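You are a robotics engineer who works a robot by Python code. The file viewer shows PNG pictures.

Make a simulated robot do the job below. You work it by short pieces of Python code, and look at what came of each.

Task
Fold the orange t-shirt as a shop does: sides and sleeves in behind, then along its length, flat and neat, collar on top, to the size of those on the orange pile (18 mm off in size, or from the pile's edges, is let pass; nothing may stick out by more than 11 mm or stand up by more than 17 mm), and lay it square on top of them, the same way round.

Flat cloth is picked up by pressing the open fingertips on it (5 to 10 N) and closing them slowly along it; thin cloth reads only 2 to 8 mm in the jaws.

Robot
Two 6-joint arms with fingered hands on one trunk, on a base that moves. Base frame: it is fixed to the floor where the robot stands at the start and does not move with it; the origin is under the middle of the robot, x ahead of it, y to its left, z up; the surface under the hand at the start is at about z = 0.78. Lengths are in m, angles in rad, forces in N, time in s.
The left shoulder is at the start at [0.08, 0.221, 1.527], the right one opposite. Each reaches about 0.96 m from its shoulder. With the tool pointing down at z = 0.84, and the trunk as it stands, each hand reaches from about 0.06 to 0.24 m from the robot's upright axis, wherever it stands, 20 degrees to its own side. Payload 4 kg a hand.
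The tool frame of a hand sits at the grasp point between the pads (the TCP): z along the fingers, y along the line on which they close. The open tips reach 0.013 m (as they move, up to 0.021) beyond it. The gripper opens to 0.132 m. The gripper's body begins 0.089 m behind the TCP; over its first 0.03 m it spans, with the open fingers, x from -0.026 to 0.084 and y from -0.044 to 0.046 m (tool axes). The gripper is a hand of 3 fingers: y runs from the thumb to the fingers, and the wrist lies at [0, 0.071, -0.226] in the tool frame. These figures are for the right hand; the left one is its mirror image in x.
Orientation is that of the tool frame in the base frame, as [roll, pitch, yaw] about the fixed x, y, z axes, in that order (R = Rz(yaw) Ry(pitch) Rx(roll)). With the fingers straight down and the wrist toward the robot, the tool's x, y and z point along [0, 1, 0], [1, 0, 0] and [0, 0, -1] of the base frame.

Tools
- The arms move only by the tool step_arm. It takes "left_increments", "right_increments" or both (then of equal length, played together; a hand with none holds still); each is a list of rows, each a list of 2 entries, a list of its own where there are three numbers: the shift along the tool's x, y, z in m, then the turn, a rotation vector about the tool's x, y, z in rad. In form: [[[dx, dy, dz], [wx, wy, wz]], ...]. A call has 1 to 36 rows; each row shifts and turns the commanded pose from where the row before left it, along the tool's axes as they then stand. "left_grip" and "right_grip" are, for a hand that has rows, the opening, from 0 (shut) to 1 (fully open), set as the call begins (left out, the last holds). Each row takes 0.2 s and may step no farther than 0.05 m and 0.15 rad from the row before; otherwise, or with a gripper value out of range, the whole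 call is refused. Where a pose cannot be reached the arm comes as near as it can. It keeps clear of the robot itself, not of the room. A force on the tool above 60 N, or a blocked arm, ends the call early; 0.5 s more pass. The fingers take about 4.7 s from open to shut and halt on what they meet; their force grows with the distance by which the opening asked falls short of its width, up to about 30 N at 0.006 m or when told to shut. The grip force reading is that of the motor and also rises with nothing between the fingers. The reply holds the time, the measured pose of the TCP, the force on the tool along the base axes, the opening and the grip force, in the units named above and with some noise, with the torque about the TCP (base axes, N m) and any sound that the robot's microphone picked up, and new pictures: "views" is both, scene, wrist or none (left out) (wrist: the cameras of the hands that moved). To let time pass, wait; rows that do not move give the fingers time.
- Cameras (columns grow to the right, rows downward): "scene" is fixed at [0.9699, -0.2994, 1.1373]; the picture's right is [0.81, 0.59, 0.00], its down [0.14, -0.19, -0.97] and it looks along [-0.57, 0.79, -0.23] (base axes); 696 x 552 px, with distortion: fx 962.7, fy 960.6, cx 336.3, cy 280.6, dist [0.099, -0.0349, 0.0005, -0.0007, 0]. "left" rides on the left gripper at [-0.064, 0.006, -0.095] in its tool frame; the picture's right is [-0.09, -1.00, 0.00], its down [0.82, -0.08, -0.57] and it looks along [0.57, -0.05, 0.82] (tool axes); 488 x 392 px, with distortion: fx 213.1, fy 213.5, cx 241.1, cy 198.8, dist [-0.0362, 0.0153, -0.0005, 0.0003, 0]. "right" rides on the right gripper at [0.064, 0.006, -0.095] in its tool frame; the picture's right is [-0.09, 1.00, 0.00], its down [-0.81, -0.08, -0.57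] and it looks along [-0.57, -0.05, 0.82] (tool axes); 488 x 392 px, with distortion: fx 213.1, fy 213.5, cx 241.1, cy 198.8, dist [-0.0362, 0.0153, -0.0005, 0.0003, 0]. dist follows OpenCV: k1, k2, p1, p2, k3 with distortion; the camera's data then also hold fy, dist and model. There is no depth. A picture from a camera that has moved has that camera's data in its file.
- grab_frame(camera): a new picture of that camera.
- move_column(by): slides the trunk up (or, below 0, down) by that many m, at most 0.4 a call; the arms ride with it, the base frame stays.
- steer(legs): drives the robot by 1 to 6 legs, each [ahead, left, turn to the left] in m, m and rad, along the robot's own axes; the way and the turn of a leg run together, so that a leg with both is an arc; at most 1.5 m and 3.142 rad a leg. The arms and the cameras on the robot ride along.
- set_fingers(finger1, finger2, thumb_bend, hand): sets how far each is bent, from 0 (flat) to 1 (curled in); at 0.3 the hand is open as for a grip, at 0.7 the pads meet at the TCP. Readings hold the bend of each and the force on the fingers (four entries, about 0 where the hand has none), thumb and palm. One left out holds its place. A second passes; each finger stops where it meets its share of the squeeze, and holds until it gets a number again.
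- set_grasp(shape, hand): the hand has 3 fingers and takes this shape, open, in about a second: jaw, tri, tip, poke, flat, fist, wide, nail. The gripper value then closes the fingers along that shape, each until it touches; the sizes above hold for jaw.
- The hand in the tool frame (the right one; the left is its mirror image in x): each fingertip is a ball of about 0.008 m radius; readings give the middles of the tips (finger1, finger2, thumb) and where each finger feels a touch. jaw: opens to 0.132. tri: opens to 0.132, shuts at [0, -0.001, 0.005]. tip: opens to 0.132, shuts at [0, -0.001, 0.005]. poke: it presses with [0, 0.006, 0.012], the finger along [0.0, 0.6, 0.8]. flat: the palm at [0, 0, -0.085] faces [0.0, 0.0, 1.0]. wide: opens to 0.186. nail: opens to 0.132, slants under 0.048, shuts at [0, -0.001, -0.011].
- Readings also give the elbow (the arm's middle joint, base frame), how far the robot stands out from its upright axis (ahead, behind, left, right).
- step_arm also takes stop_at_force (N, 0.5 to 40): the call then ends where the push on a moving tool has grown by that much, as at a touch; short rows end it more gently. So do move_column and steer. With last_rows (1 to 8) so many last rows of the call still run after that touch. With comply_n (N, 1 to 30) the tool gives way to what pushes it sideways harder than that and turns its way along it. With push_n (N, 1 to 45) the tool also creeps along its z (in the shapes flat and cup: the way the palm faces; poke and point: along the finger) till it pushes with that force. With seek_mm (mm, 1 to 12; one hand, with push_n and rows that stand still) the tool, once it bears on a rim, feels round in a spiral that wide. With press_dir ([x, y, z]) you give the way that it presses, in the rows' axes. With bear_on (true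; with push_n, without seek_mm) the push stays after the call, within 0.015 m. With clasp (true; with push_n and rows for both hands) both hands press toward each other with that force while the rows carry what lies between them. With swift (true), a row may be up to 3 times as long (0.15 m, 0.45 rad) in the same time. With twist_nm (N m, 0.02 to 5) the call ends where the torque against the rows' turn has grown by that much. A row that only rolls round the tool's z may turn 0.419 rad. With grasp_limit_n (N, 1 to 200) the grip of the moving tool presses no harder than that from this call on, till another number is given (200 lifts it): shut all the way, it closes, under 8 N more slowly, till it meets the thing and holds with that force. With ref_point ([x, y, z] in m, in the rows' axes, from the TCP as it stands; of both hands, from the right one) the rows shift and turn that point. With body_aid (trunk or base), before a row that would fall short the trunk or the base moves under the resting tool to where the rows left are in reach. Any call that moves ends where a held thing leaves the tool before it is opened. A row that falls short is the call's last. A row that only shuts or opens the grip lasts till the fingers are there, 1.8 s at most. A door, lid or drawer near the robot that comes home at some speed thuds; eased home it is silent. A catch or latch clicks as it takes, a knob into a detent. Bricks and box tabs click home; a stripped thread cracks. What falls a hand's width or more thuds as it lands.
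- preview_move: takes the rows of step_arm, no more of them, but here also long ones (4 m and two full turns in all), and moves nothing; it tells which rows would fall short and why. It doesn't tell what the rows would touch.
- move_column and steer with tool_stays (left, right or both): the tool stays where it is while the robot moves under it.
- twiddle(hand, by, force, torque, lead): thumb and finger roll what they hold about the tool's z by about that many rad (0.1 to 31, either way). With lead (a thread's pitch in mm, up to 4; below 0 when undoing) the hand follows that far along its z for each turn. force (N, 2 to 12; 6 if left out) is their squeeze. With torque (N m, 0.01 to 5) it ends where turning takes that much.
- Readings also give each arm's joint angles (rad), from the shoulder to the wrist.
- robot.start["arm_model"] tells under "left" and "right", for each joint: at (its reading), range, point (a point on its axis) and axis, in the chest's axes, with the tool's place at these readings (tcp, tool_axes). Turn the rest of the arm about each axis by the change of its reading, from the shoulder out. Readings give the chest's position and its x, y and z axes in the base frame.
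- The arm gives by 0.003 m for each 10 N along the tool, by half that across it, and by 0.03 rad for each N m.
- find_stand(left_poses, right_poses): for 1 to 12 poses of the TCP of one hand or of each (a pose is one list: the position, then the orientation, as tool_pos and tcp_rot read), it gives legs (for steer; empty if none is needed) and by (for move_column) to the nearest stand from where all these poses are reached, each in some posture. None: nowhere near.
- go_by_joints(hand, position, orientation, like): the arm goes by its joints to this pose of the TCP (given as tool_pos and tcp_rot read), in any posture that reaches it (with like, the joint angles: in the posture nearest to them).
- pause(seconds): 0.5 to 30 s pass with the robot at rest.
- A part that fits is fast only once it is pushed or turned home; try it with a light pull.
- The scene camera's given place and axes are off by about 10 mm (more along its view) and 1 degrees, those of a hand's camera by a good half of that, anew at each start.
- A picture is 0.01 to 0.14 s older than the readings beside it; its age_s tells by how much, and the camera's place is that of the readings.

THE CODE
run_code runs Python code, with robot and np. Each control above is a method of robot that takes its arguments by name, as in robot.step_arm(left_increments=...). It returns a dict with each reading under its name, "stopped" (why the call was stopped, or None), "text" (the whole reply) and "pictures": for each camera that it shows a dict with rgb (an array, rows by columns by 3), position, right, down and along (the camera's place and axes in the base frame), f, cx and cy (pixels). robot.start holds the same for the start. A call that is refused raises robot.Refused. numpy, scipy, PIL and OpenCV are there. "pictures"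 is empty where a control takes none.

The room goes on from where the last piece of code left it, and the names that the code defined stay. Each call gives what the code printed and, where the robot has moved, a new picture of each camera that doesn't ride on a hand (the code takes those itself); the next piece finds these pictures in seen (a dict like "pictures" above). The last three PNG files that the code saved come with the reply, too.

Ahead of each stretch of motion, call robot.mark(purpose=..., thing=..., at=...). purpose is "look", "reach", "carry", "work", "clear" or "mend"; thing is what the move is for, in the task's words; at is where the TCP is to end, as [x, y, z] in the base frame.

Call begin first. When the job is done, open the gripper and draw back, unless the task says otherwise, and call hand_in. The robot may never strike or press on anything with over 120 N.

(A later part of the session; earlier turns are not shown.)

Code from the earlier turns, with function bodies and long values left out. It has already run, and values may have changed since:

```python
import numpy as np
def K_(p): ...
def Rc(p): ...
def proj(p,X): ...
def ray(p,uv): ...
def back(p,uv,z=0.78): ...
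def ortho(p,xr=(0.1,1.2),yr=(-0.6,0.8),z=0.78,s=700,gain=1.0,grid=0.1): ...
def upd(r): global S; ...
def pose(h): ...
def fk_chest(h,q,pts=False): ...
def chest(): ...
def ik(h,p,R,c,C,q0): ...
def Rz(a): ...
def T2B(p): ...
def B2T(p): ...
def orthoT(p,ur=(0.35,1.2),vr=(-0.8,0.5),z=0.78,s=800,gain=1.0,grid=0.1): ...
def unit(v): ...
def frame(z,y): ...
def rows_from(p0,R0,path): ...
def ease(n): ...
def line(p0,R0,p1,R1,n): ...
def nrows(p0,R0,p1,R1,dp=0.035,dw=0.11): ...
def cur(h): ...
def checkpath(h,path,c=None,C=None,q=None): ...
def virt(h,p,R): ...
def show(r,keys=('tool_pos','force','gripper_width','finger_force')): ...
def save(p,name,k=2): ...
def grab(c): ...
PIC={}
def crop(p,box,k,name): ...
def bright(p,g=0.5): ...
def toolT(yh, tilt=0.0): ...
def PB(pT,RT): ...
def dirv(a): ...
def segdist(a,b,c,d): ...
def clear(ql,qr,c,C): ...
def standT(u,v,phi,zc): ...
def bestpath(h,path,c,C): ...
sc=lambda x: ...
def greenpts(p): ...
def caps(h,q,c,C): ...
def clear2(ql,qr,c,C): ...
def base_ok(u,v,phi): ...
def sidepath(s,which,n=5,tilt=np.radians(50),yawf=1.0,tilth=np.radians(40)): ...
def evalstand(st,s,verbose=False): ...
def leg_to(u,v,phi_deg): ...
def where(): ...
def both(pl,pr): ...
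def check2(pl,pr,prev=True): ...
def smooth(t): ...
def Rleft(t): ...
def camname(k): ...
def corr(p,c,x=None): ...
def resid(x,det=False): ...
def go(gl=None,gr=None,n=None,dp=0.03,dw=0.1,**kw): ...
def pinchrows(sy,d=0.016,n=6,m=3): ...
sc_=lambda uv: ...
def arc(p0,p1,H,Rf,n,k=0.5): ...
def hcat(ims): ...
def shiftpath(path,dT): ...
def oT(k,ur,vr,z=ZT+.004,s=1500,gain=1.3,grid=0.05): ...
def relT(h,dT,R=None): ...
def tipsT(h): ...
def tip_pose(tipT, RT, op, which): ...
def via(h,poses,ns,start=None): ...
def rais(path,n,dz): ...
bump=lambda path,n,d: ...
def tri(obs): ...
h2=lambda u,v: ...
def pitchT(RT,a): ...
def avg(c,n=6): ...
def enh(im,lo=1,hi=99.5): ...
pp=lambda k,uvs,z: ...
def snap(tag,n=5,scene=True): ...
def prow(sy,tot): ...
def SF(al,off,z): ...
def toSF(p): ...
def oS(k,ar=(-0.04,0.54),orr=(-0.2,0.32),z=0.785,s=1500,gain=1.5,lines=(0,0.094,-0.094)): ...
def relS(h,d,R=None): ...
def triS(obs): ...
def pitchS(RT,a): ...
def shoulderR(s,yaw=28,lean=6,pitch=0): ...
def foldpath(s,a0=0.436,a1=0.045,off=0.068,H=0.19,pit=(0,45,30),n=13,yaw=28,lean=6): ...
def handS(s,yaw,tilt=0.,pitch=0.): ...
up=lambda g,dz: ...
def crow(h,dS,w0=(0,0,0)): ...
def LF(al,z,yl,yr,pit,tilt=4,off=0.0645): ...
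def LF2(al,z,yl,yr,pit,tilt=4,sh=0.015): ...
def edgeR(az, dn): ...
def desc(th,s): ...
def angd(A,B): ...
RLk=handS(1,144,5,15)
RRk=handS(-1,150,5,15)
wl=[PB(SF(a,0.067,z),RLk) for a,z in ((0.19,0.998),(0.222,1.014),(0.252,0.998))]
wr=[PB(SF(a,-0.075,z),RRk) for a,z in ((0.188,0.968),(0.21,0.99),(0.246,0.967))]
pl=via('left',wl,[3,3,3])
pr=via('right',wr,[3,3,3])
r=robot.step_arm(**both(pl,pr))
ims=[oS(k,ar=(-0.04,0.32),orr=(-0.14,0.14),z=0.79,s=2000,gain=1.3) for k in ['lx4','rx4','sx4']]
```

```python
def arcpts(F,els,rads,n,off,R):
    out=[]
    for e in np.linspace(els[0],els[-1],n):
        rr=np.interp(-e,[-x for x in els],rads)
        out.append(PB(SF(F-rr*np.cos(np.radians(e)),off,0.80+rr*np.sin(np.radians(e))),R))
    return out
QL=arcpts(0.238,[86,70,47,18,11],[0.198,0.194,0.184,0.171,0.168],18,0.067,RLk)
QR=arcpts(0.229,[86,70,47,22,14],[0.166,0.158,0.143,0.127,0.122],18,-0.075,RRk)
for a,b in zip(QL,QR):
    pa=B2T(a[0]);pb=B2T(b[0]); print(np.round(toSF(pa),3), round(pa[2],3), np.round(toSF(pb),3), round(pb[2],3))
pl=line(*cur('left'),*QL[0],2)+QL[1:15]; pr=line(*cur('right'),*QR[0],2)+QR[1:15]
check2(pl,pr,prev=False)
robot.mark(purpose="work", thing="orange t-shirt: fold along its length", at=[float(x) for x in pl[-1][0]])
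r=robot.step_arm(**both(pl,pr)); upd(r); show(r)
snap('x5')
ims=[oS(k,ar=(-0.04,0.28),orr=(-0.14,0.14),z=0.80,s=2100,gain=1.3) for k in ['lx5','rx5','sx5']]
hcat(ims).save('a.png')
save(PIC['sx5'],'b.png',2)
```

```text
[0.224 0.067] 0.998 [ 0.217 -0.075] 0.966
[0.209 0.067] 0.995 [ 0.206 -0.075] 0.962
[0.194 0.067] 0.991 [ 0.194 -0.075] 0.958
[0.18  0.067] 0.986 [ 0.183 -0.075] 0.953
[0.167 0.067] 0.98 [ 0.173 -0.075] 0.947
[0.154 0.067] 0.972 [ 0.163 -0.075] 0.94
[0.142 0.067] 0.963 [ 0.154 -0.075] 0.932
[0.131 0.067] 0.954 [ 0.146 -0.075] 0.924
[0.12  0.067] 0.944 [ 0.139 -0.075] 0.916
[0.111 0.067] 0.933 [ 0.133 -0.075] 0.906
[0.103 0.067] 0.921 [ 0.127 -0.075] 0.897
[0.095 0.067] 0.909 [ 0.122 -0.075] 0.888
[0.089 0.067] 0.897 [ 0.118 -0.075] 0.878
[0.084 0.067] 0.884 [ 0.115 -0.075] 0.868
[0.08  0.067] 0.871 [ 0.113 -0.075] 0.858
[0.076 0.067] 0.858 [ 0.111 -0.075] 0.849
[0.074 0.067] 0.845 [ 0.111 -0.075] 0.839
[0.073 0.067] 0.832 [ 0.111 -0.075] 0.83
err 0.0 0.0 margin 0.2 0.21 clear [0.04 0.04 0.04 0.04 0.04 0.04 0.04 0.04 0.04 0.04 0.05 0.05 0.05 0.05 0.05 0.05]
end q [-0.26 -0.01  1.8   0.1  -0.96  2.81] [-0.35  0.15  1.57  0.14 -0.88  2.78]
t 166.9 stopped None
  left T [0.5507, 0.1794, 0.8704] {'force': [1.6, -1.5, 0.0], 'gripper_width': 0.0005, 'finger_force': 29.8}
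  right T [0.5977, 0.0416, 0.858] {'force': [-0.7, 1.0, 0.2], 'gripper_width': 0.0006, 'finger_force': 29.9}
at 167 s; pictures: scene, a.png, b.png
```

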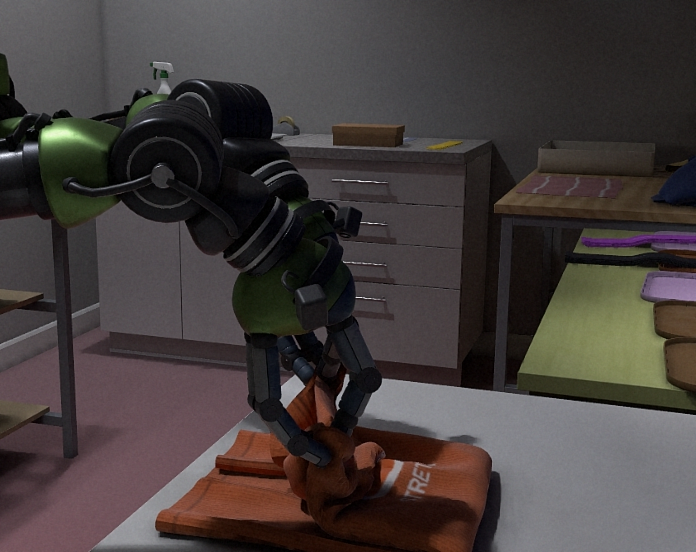

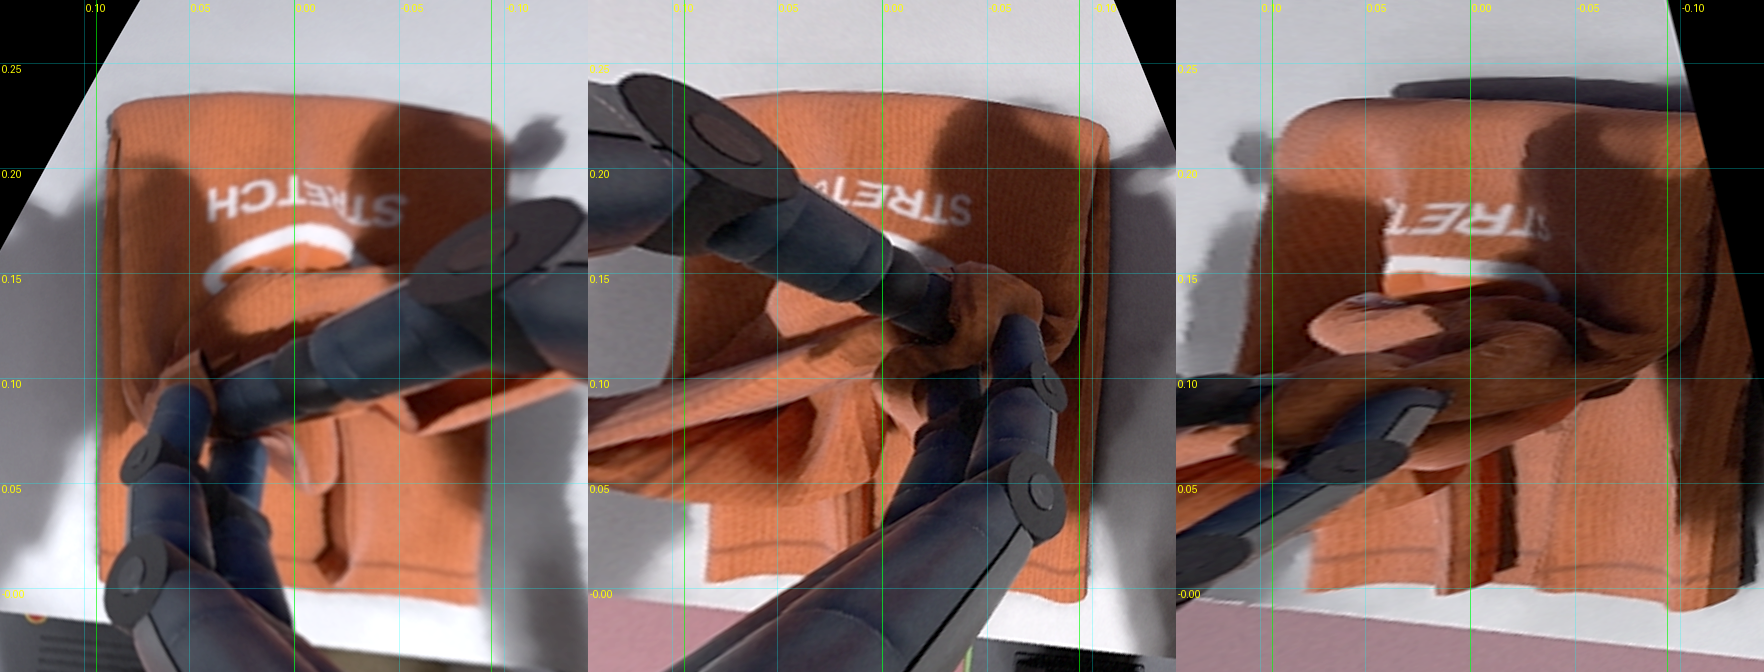

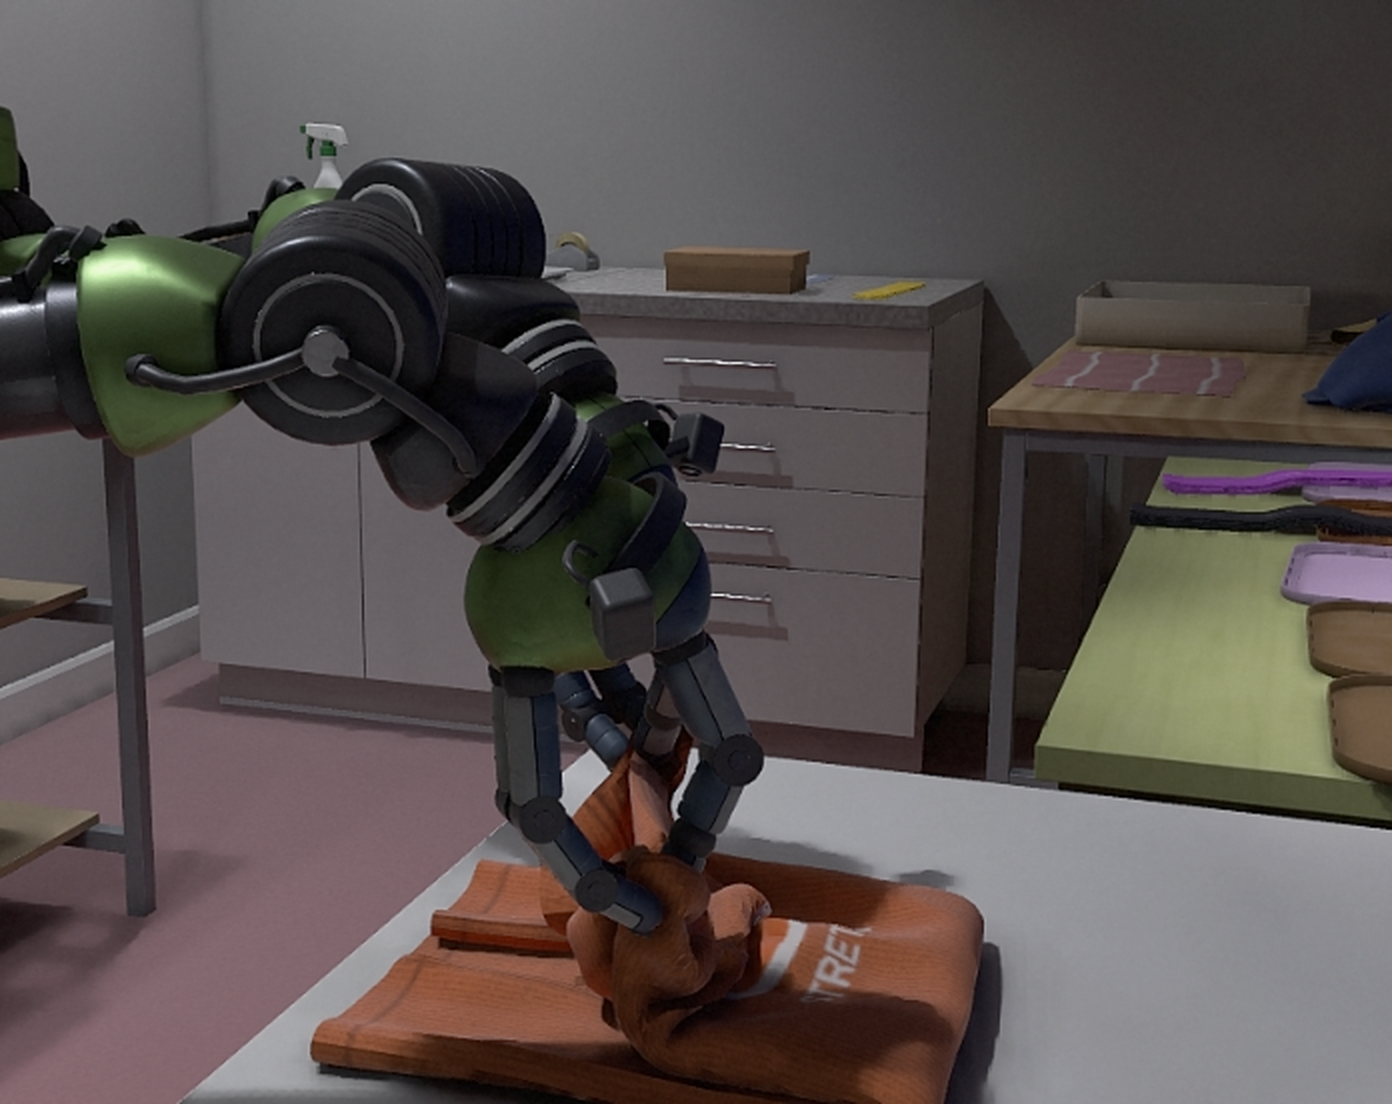

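```python
gl=PB(SF(0.055,0.068,0.833),RLk); gr=PB(SF(0.088,-0.076,0.831),RRk)
robot.mark(purpose="work", thing="orange t-shirt: fold along its length", at=[float(x) for x in gl[0]])
pl=line(*cur('left'),*gl,5); pr=line(*cur('right'),*gr,5)
r=robot.step_arm(**both(pl,pr)); upd(r); show(r)
snap('x6')
ims=[oS(k,ar=(-0.04,0.28),orr=(-0.14,0.14),z=0.80,s=2100,gain=1.3) for k in ['lx6','rx6','sx6']]
hcat(ims).save('a.png')
crop(bright(PIC['sx6'],0.7),(140,360,520,552),4,'b.png')
print(prow(1,0.016))
```

```text
t 168.7 stopped None
  left T [0.5256, 0.1778, 0.8329] {'force': [1.9, -1.5, -0.1], 'gripper_width': 0.0005, 'finger_force': 30.1}
  right T [0.5736, 0.0384, 0.8317] {'force': [-0.5, 1.5, 0.5], 'gripper_width': 0.0006, 'finger_force': 29.4}
[[[0, np.float64(0.00544), 0], [0, 0, 0]], [[0, np.float64(0.00256), 0], [0, 0, 0]], [[0, np.float64(0.00256), 0], [0, 0, 0]], [[0, np.float64(0.00256), 0], [0, 0, 0]], [[0, np.float64(0.00192), 0], [0, 0, 0]], [[0, np.float64(0.00096), 0], [0, 0, 0]], [[0, 0, 0], [0, 0, 0]], [[0, 0, 0], [0, 0, 0]], [[0, 0, 0], [0, 0, 0]]]
at 172 s; pictures: scene, a.png, b.png
```

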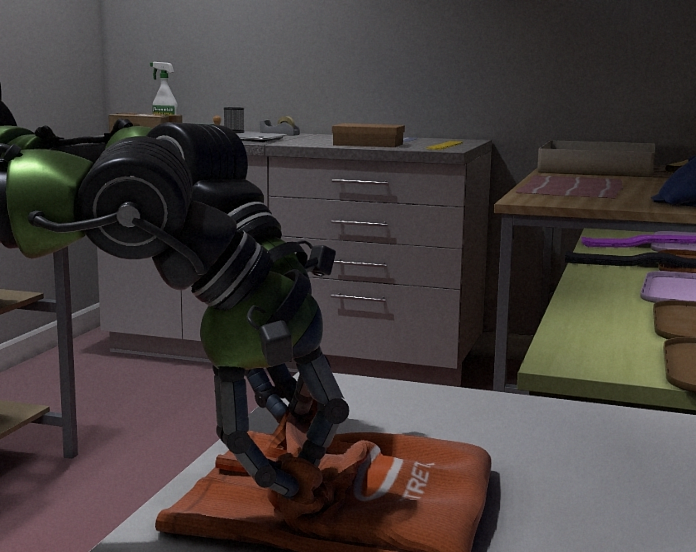

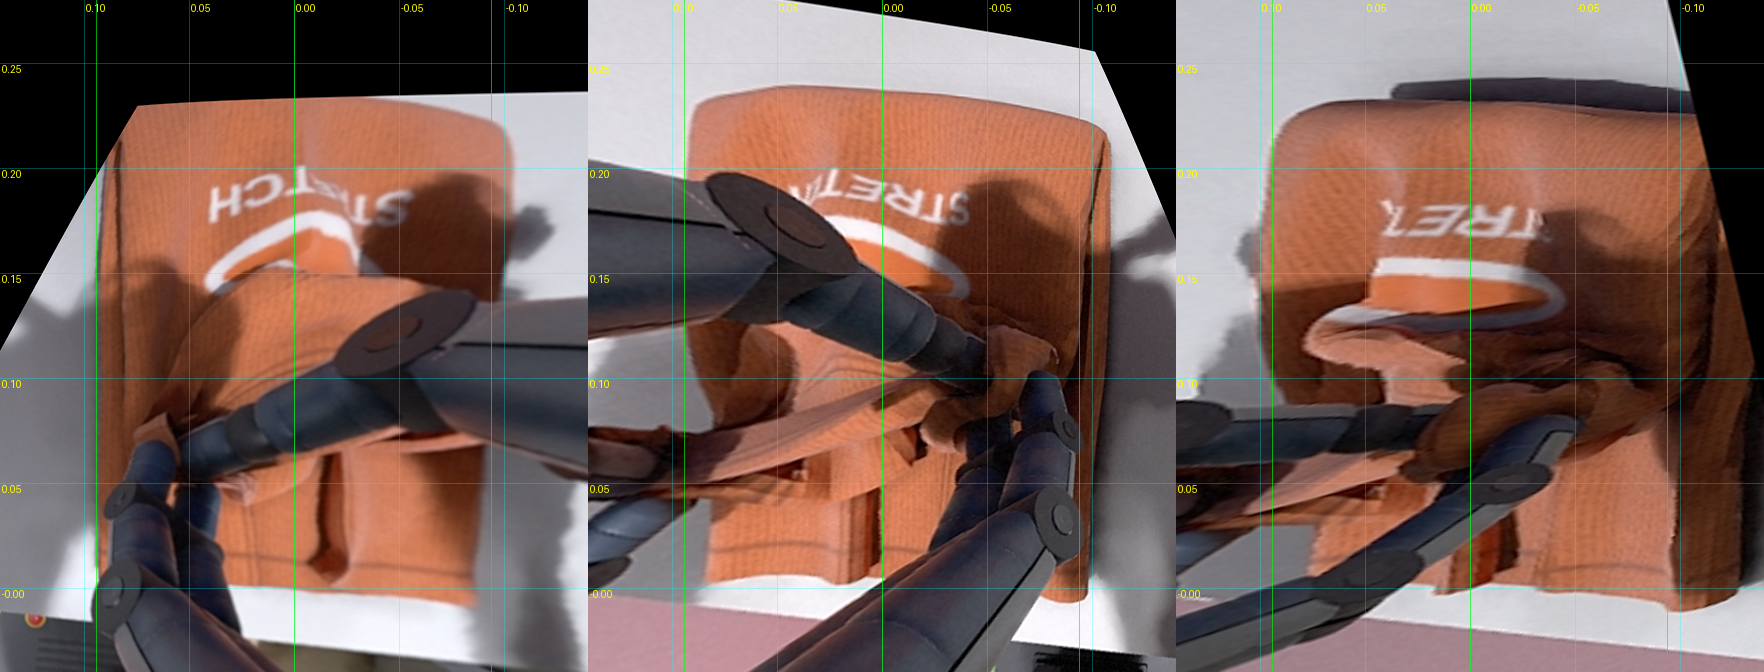

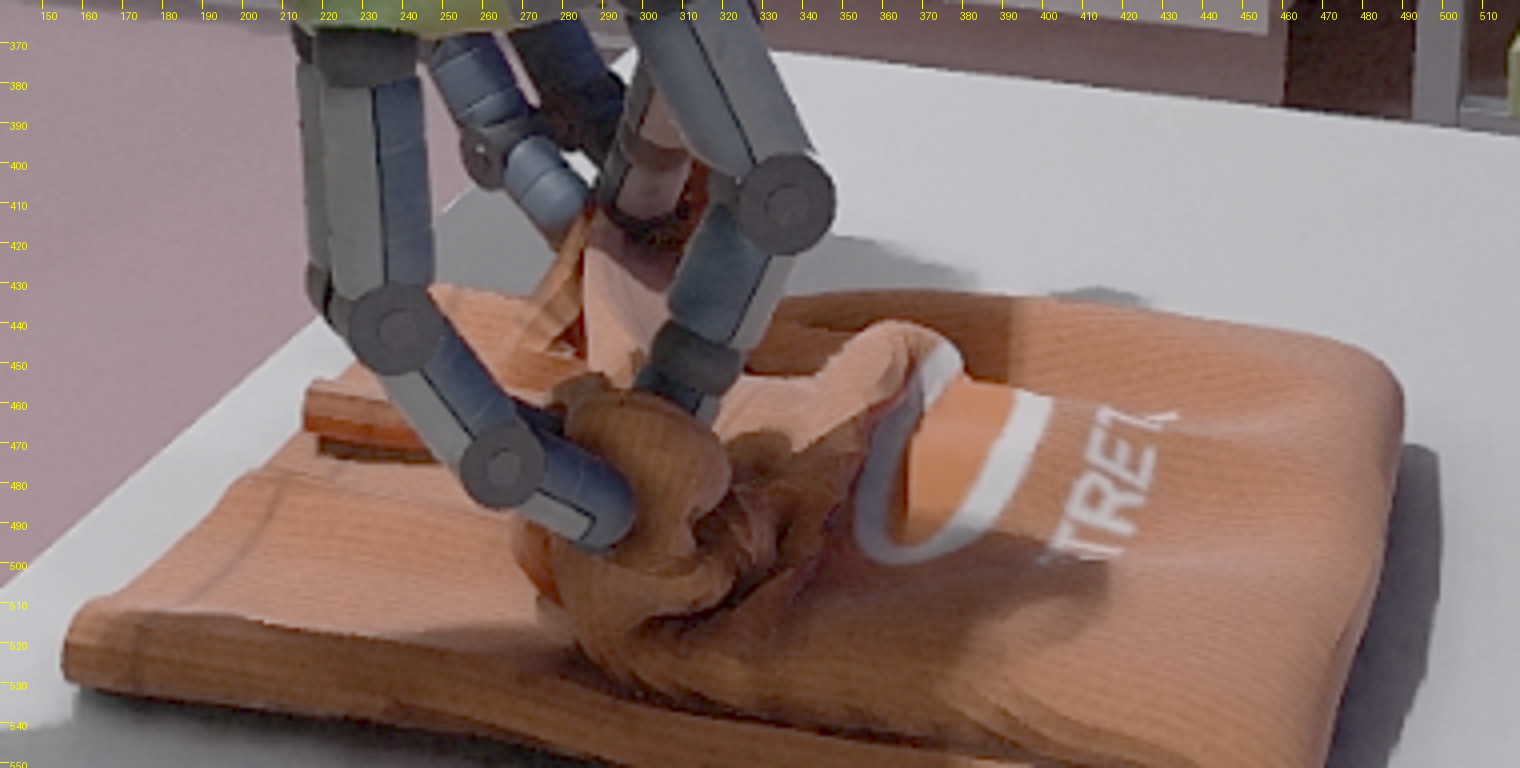

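```python
robot.mark(purpose="clear", thing="orange t-shirt", at=[float(x) for x in cur('left')[0]])
rows=[[[0,0.003,0],[0,0,0]] for _ in range(7)]+[[[0,0,0],[0,0,0]]]*2
r=robot.step_arm(left_increments=rows,right_increments=rows,left_grip=0.32,right_grip=0.32); upd(r); show(r)
snap('x7')
crop(bright(PIC['sx7'],0.7),(140,360,520,552),4,'c.png')
```

```text
t 174.0 stopped None
  left T [0.5079, 0.1888, 0.8306] {'force': [1.0, -1.5, -0.7], 'gripper_width': 0.0442, 'finger_force': 0.0}
  right T [0.557, 0.026, 0.8288] {'force': [0.2, 0.6, -0.3], 'gripper_width': 0.0438, 'finger_force': 0.1}
at 174 s; pictures: scene, a.png, b.png, c.png
```

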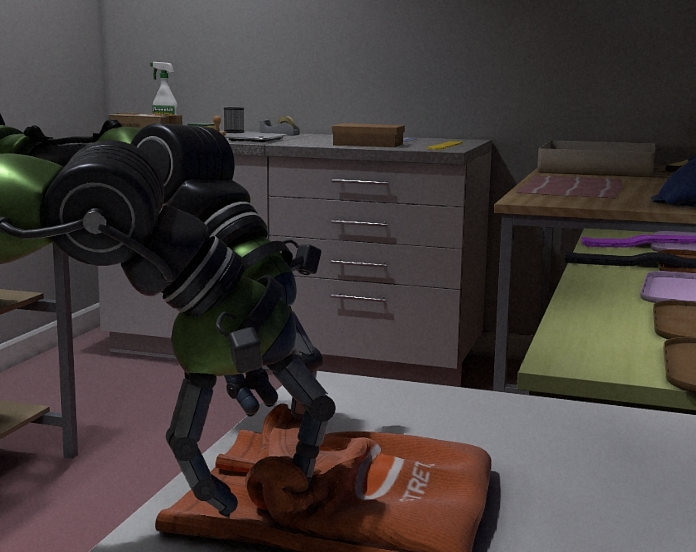

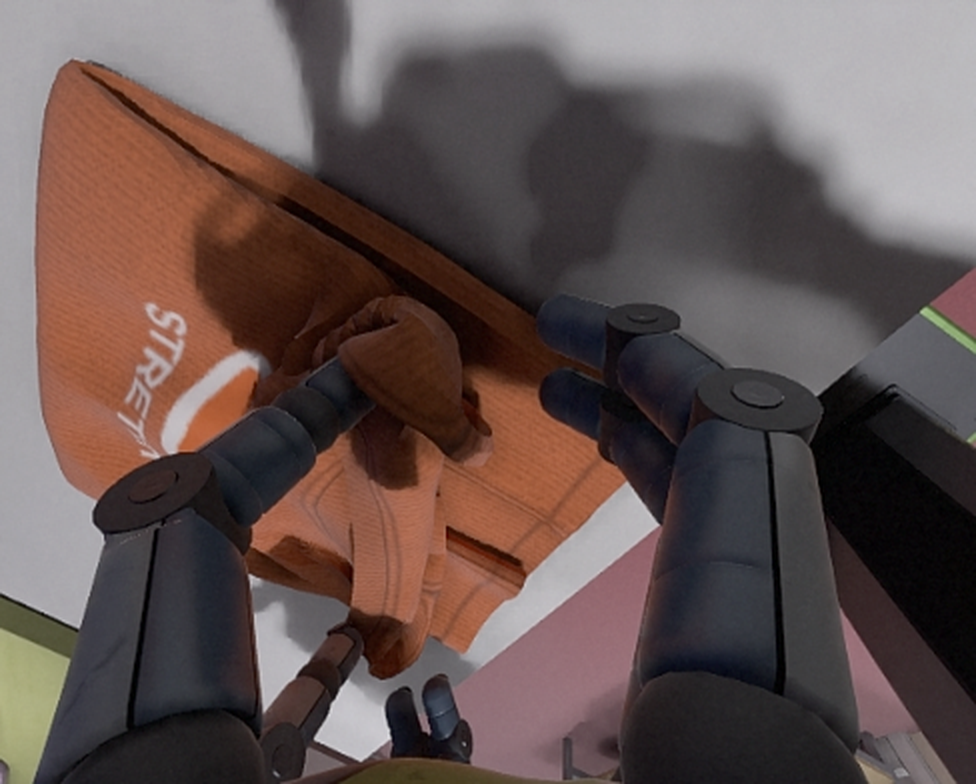

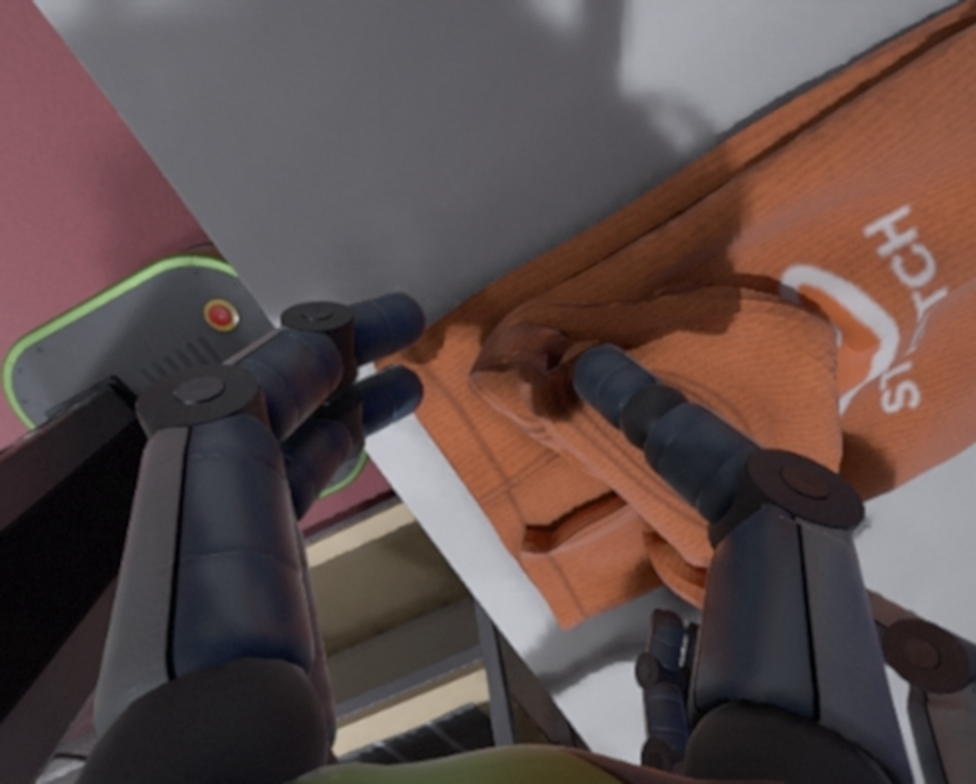

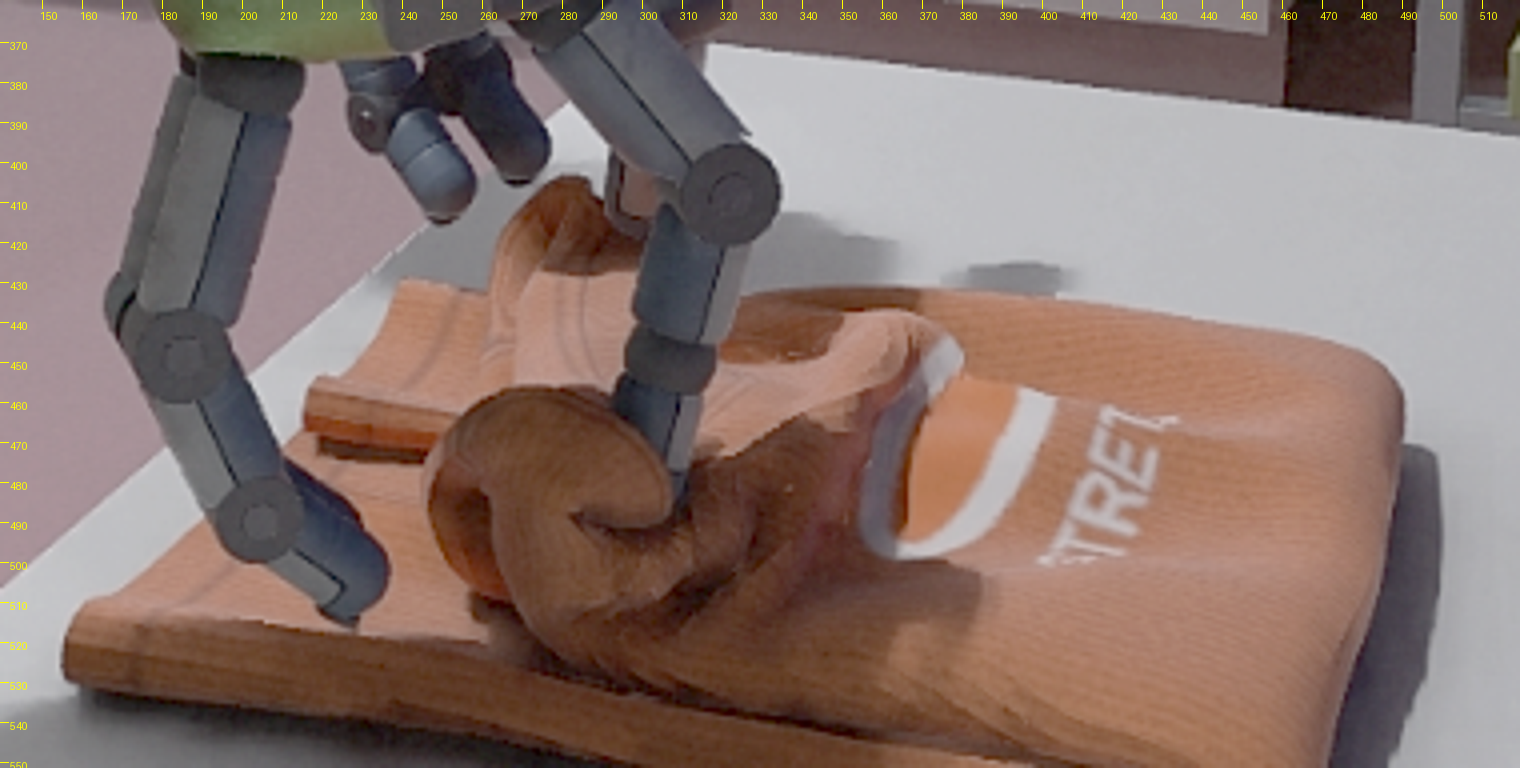

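```python
for h in ('left','right'):
    print(h,[ (np.round(toSF(t),3).tolist(),round(t[2],3)) for t in tipsT(h)])
crop(bright(PIC['rx7'],0.7),(110,110,290,360),5,'a.png')
crop(bright(PIC['lx7'],0.7),(200,110,450,330),5,'b.png')
op=0.044
def thumbpose(s,al,off,z,yaw,pit,tilt=5): 
    RT=handS(s,yaw,tilt,pit)
    return tip_pose(SF(al,off,z),RT,op,-1)
g=thumbpose(1,0.063,0.063,0.833,144,15)
print(g[0],cur('left')[0])
for yl,pit in ((144,5),(138,5),(138,0),(130,0)):
    wl=[thumbpose(1,0.02,0.068,0.822,yl,(15+pit)/2),thumbpose(1,-0.025,0.072,0.812,yl,pit)]
    wr=[thumbpose(-1,0.04,-0.075,0.822,150,(15+pit)/2),thumbpose(-1,-0.025,-0.078,0.812,150,pit)]
    check2(via('left',wl,[5,5]),via('right',wr,[5,5]),prev=False)
```

```text
left [([0.022, 0.108], np.float64(0.824)), ([0.01, 0.088], np.float64(0.82)), ([0.064, 0.063], np.float64(0.831))]
right [([0.053, -0.111], np.float64(0.821)), ([0.04, -0.091], np.float64(0.819)), ([0.098, -0.07], np.float64(0.829))]
[0.41408445 0.34855136 0.83315249] [0.4145 0.349  0.8306]
err 0.0 0.0 margin 0.13 0.14 clear [0.07 0.07 0.07 0.07 0.08 0.08 0.08 0.08 0.08 0.08]
end q [-0.3  -0.26  1.92  0.12 -0.99  2.87] [-0.39 -0.18  1.85  0.13 -0.99  2.86]
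err 0.0 0.0 margin 0.23 0.14 clear [0.07 0.07 0.07 0.08 0.08 0.08 0.08 0.08 0.08 0.08]
end q [-0.27 -0.26  1.92  0.21 -1.01  2.71] [-0.39 -0.18  1.85  0.13 -0.99  2.86]
err 0.0 0.0 margin 0.23 0.14 clear [0.07 0.07 0.07 0.08 0.08 0.08 0.08 0.08 0.08 0.08]
end q [-0.25 -0.2   1.89  0.24 -1.12  2.72] [-0.38 -0.13  1.82  0.16 -1.1   2.86]
err 0.0 0.0 margin 0.28 0.14 clear [0.07 0.07 0.07 0.08 0.08 0.08 0.08 0.08 0.08 0.08]
end q [-0.22 -0.19  1.88  0.34 -1.17  2.54] [-0.38 -0.13  1.82  0.16 -1.1   2.86]
at 174 s; pictures: a.png, b.png
```

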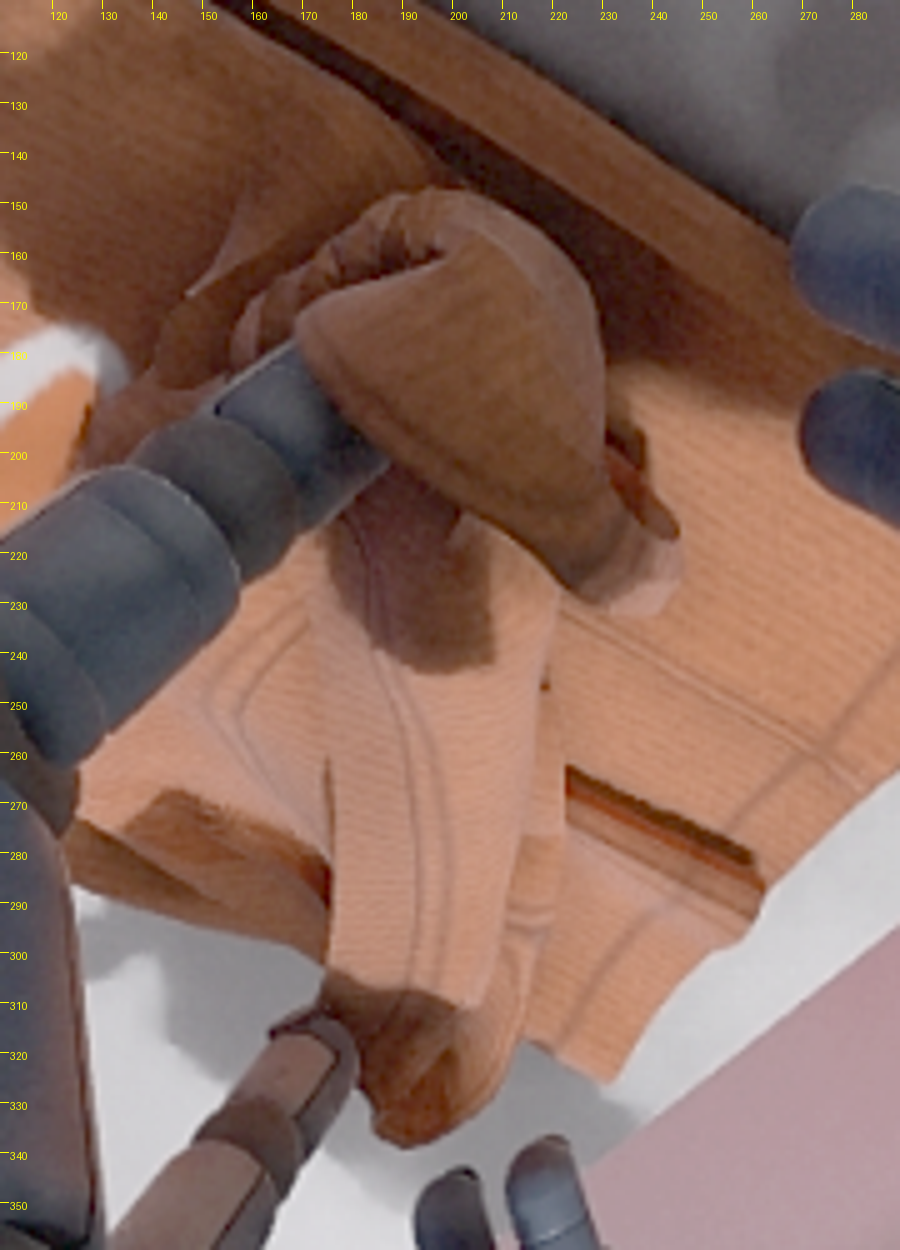

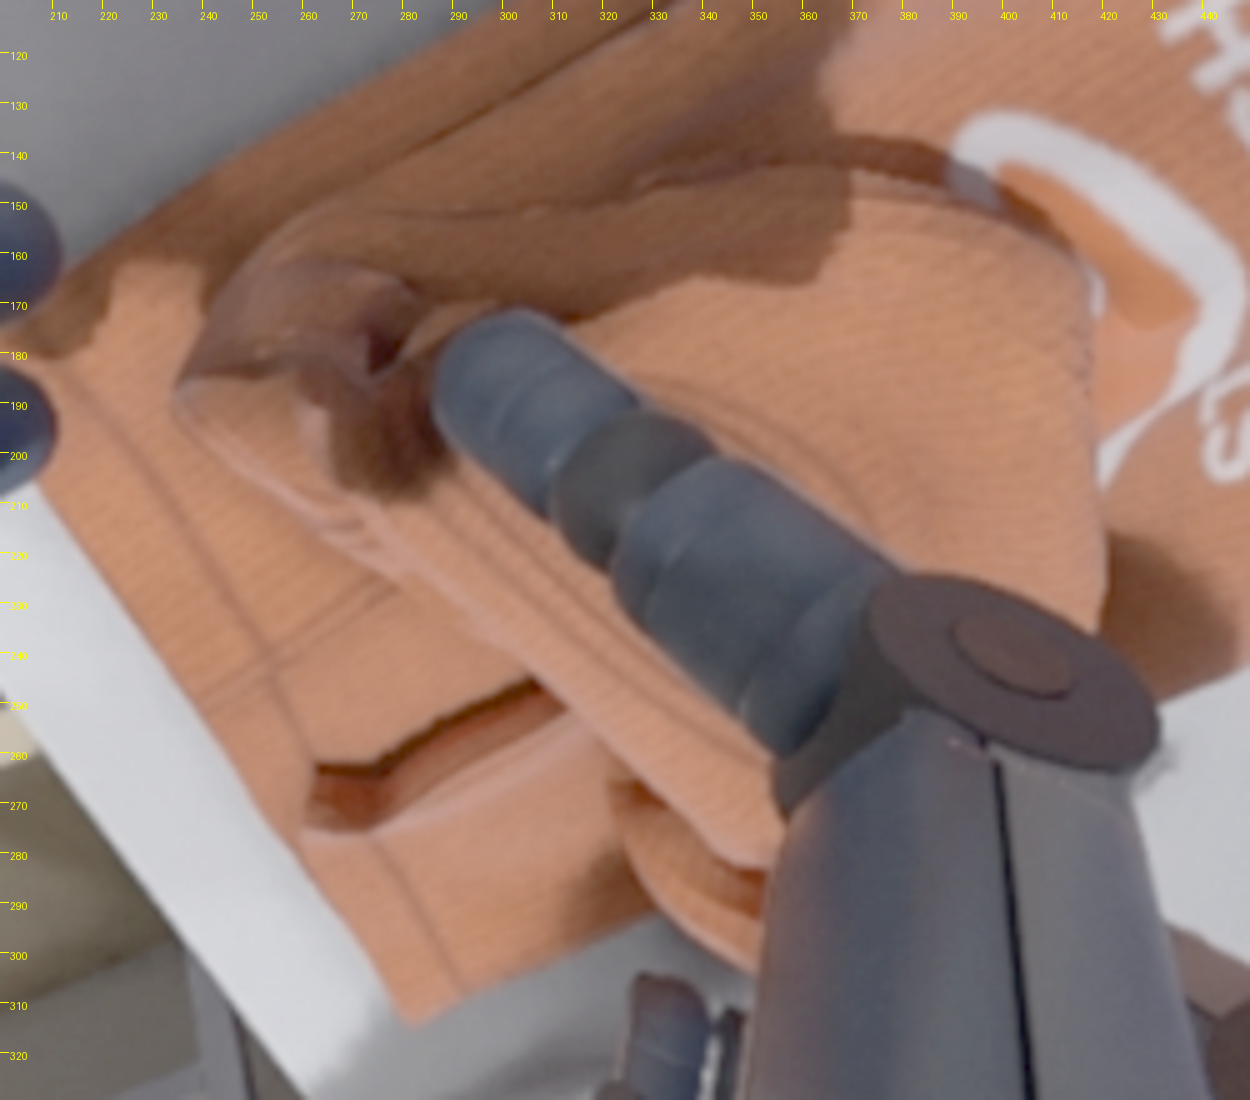

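```python
wl=[thumbpose(1,0.052,0.064,0.823,143,11),thumbpose(1,0.025,0.067,0.819,140,6)]
wr=[thumbpose(-1,0.085,-0.071,0.823,150,11),thumbpose(-1,0.05,-0.073,0.819,150,6)]
robot.mark(purpose="work", thing="orange t-shirt: stroke the collar end flat", at=[float(x) for x in wr[-1][0]])
r=robot.step_arm(**both(via('left',wl,[3,5]),via('right',wr,[3,5]))); upd(r); show(r)
snap('x8')
crop(bright(PIC['sx8'],0.7),(120,360,520,552),4,'c.png')
```

```text
t 176.1 stopped None
  left T [0.4703, 0.1896, 0.8227] {'force': [1.1, -1.0, 0.2], 'gripper_width': 0.0442, 'finger_force': 0.1}
  right T [0.5105, 0.0189, 0.8226] {'force': [0.2, 0.1, 0.5], 'gripper_width': 0.0438, 'finger_force': 0.0}
at 176 s; pictures: scene, a.png, b.png, c.png
```

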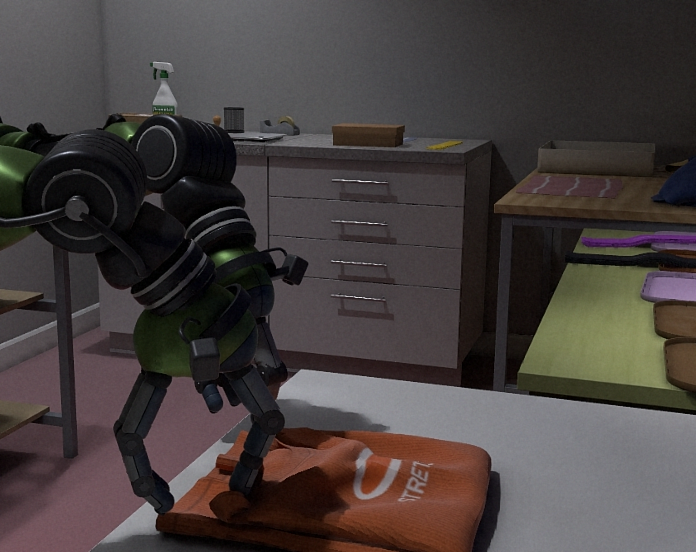

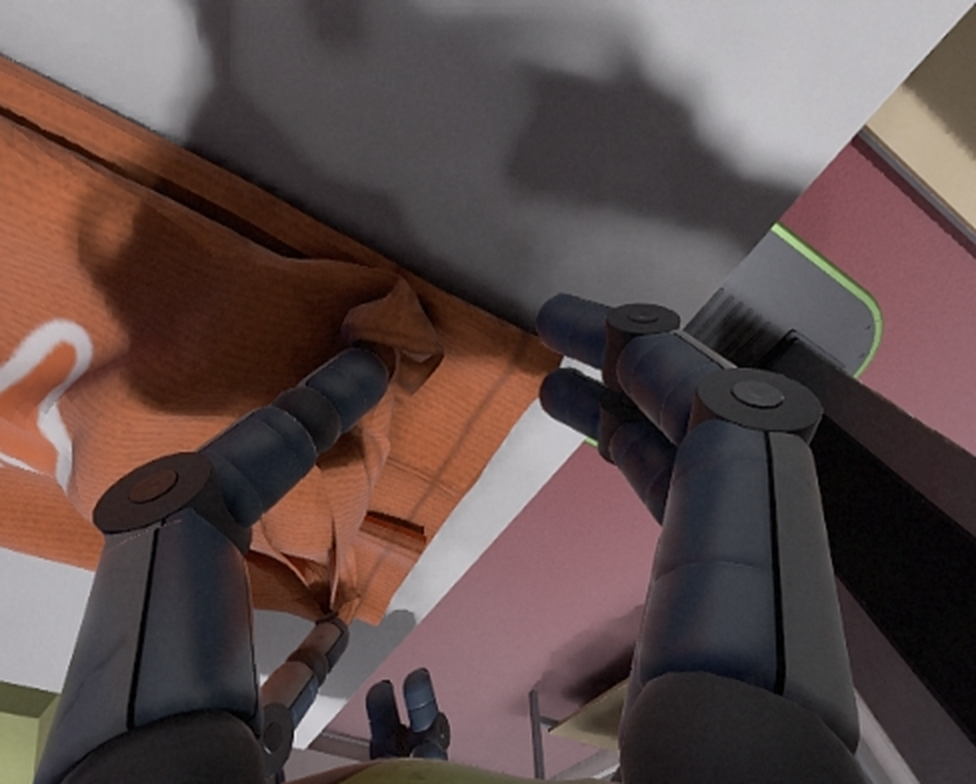

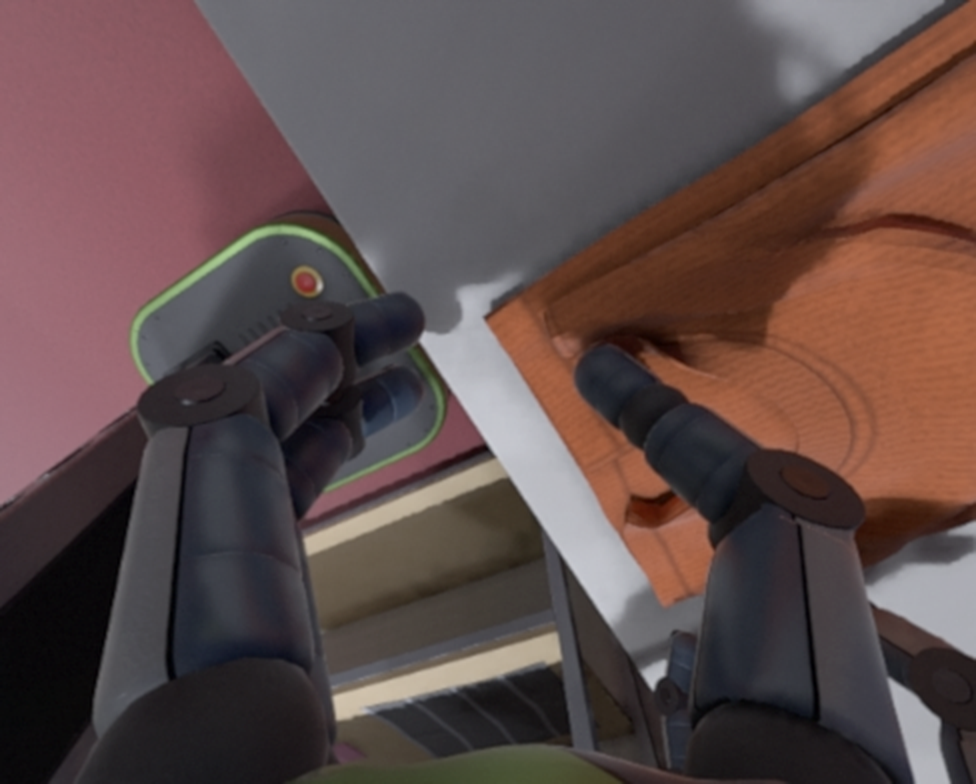

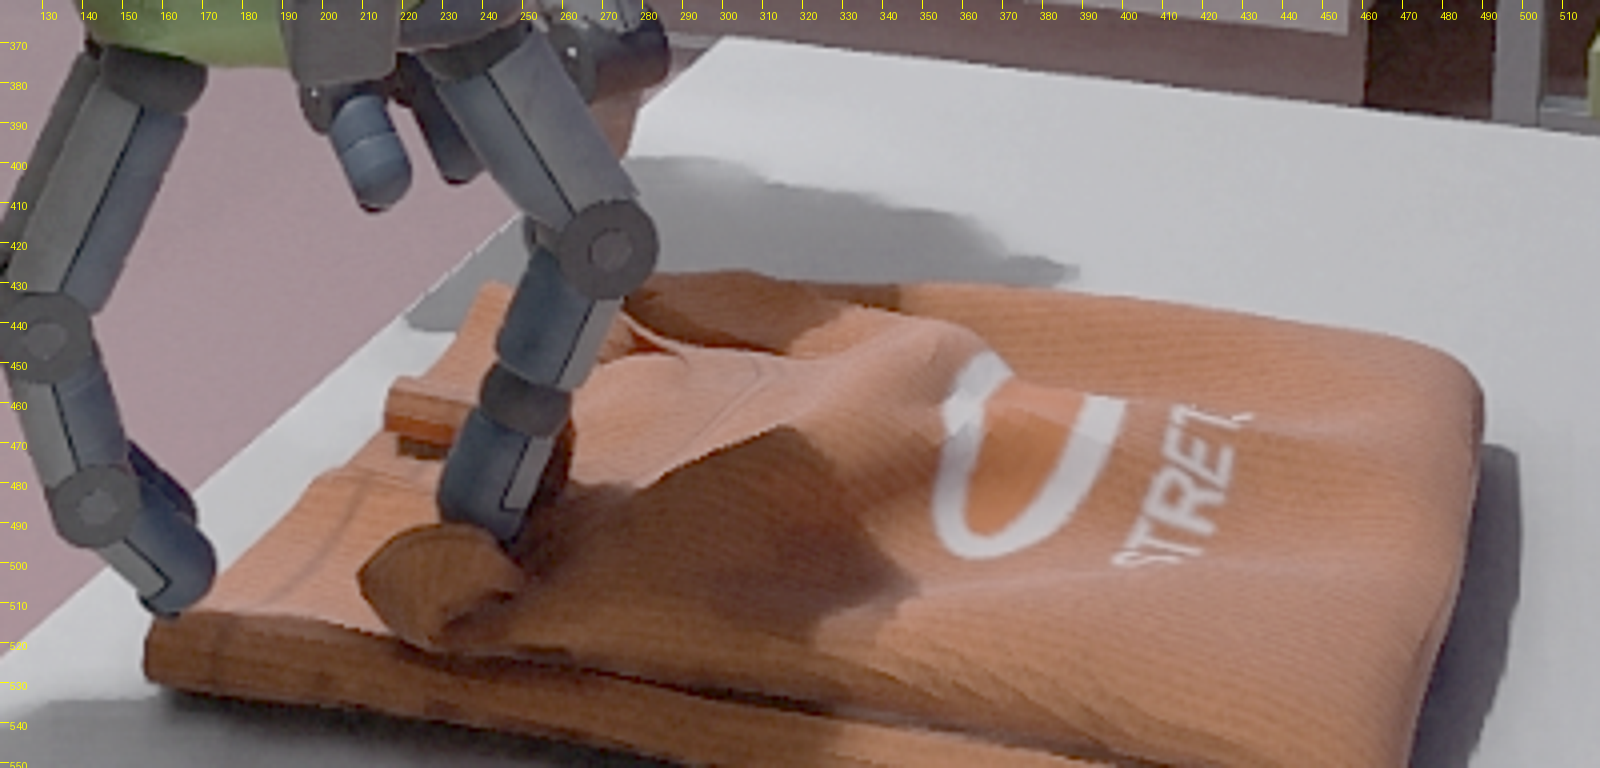

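```python
crop(bright(PIC['rx8'],0.7),(110,110,290,330),5,'a.png')
crop(bright(PIC['lx8'],0.7),(230,110,460,320),5,'b.png')
ims=[oS(k,ar=(-0.04,0.2),orr=(-0.13,0.13),z=0.81,s=2400,gain=1.3) for k in ['lx8','rx8','sx8']]
hcat(ims).save('c.png')
```

```text
at 176 s; pictures: a.png, b.png, c.png
```

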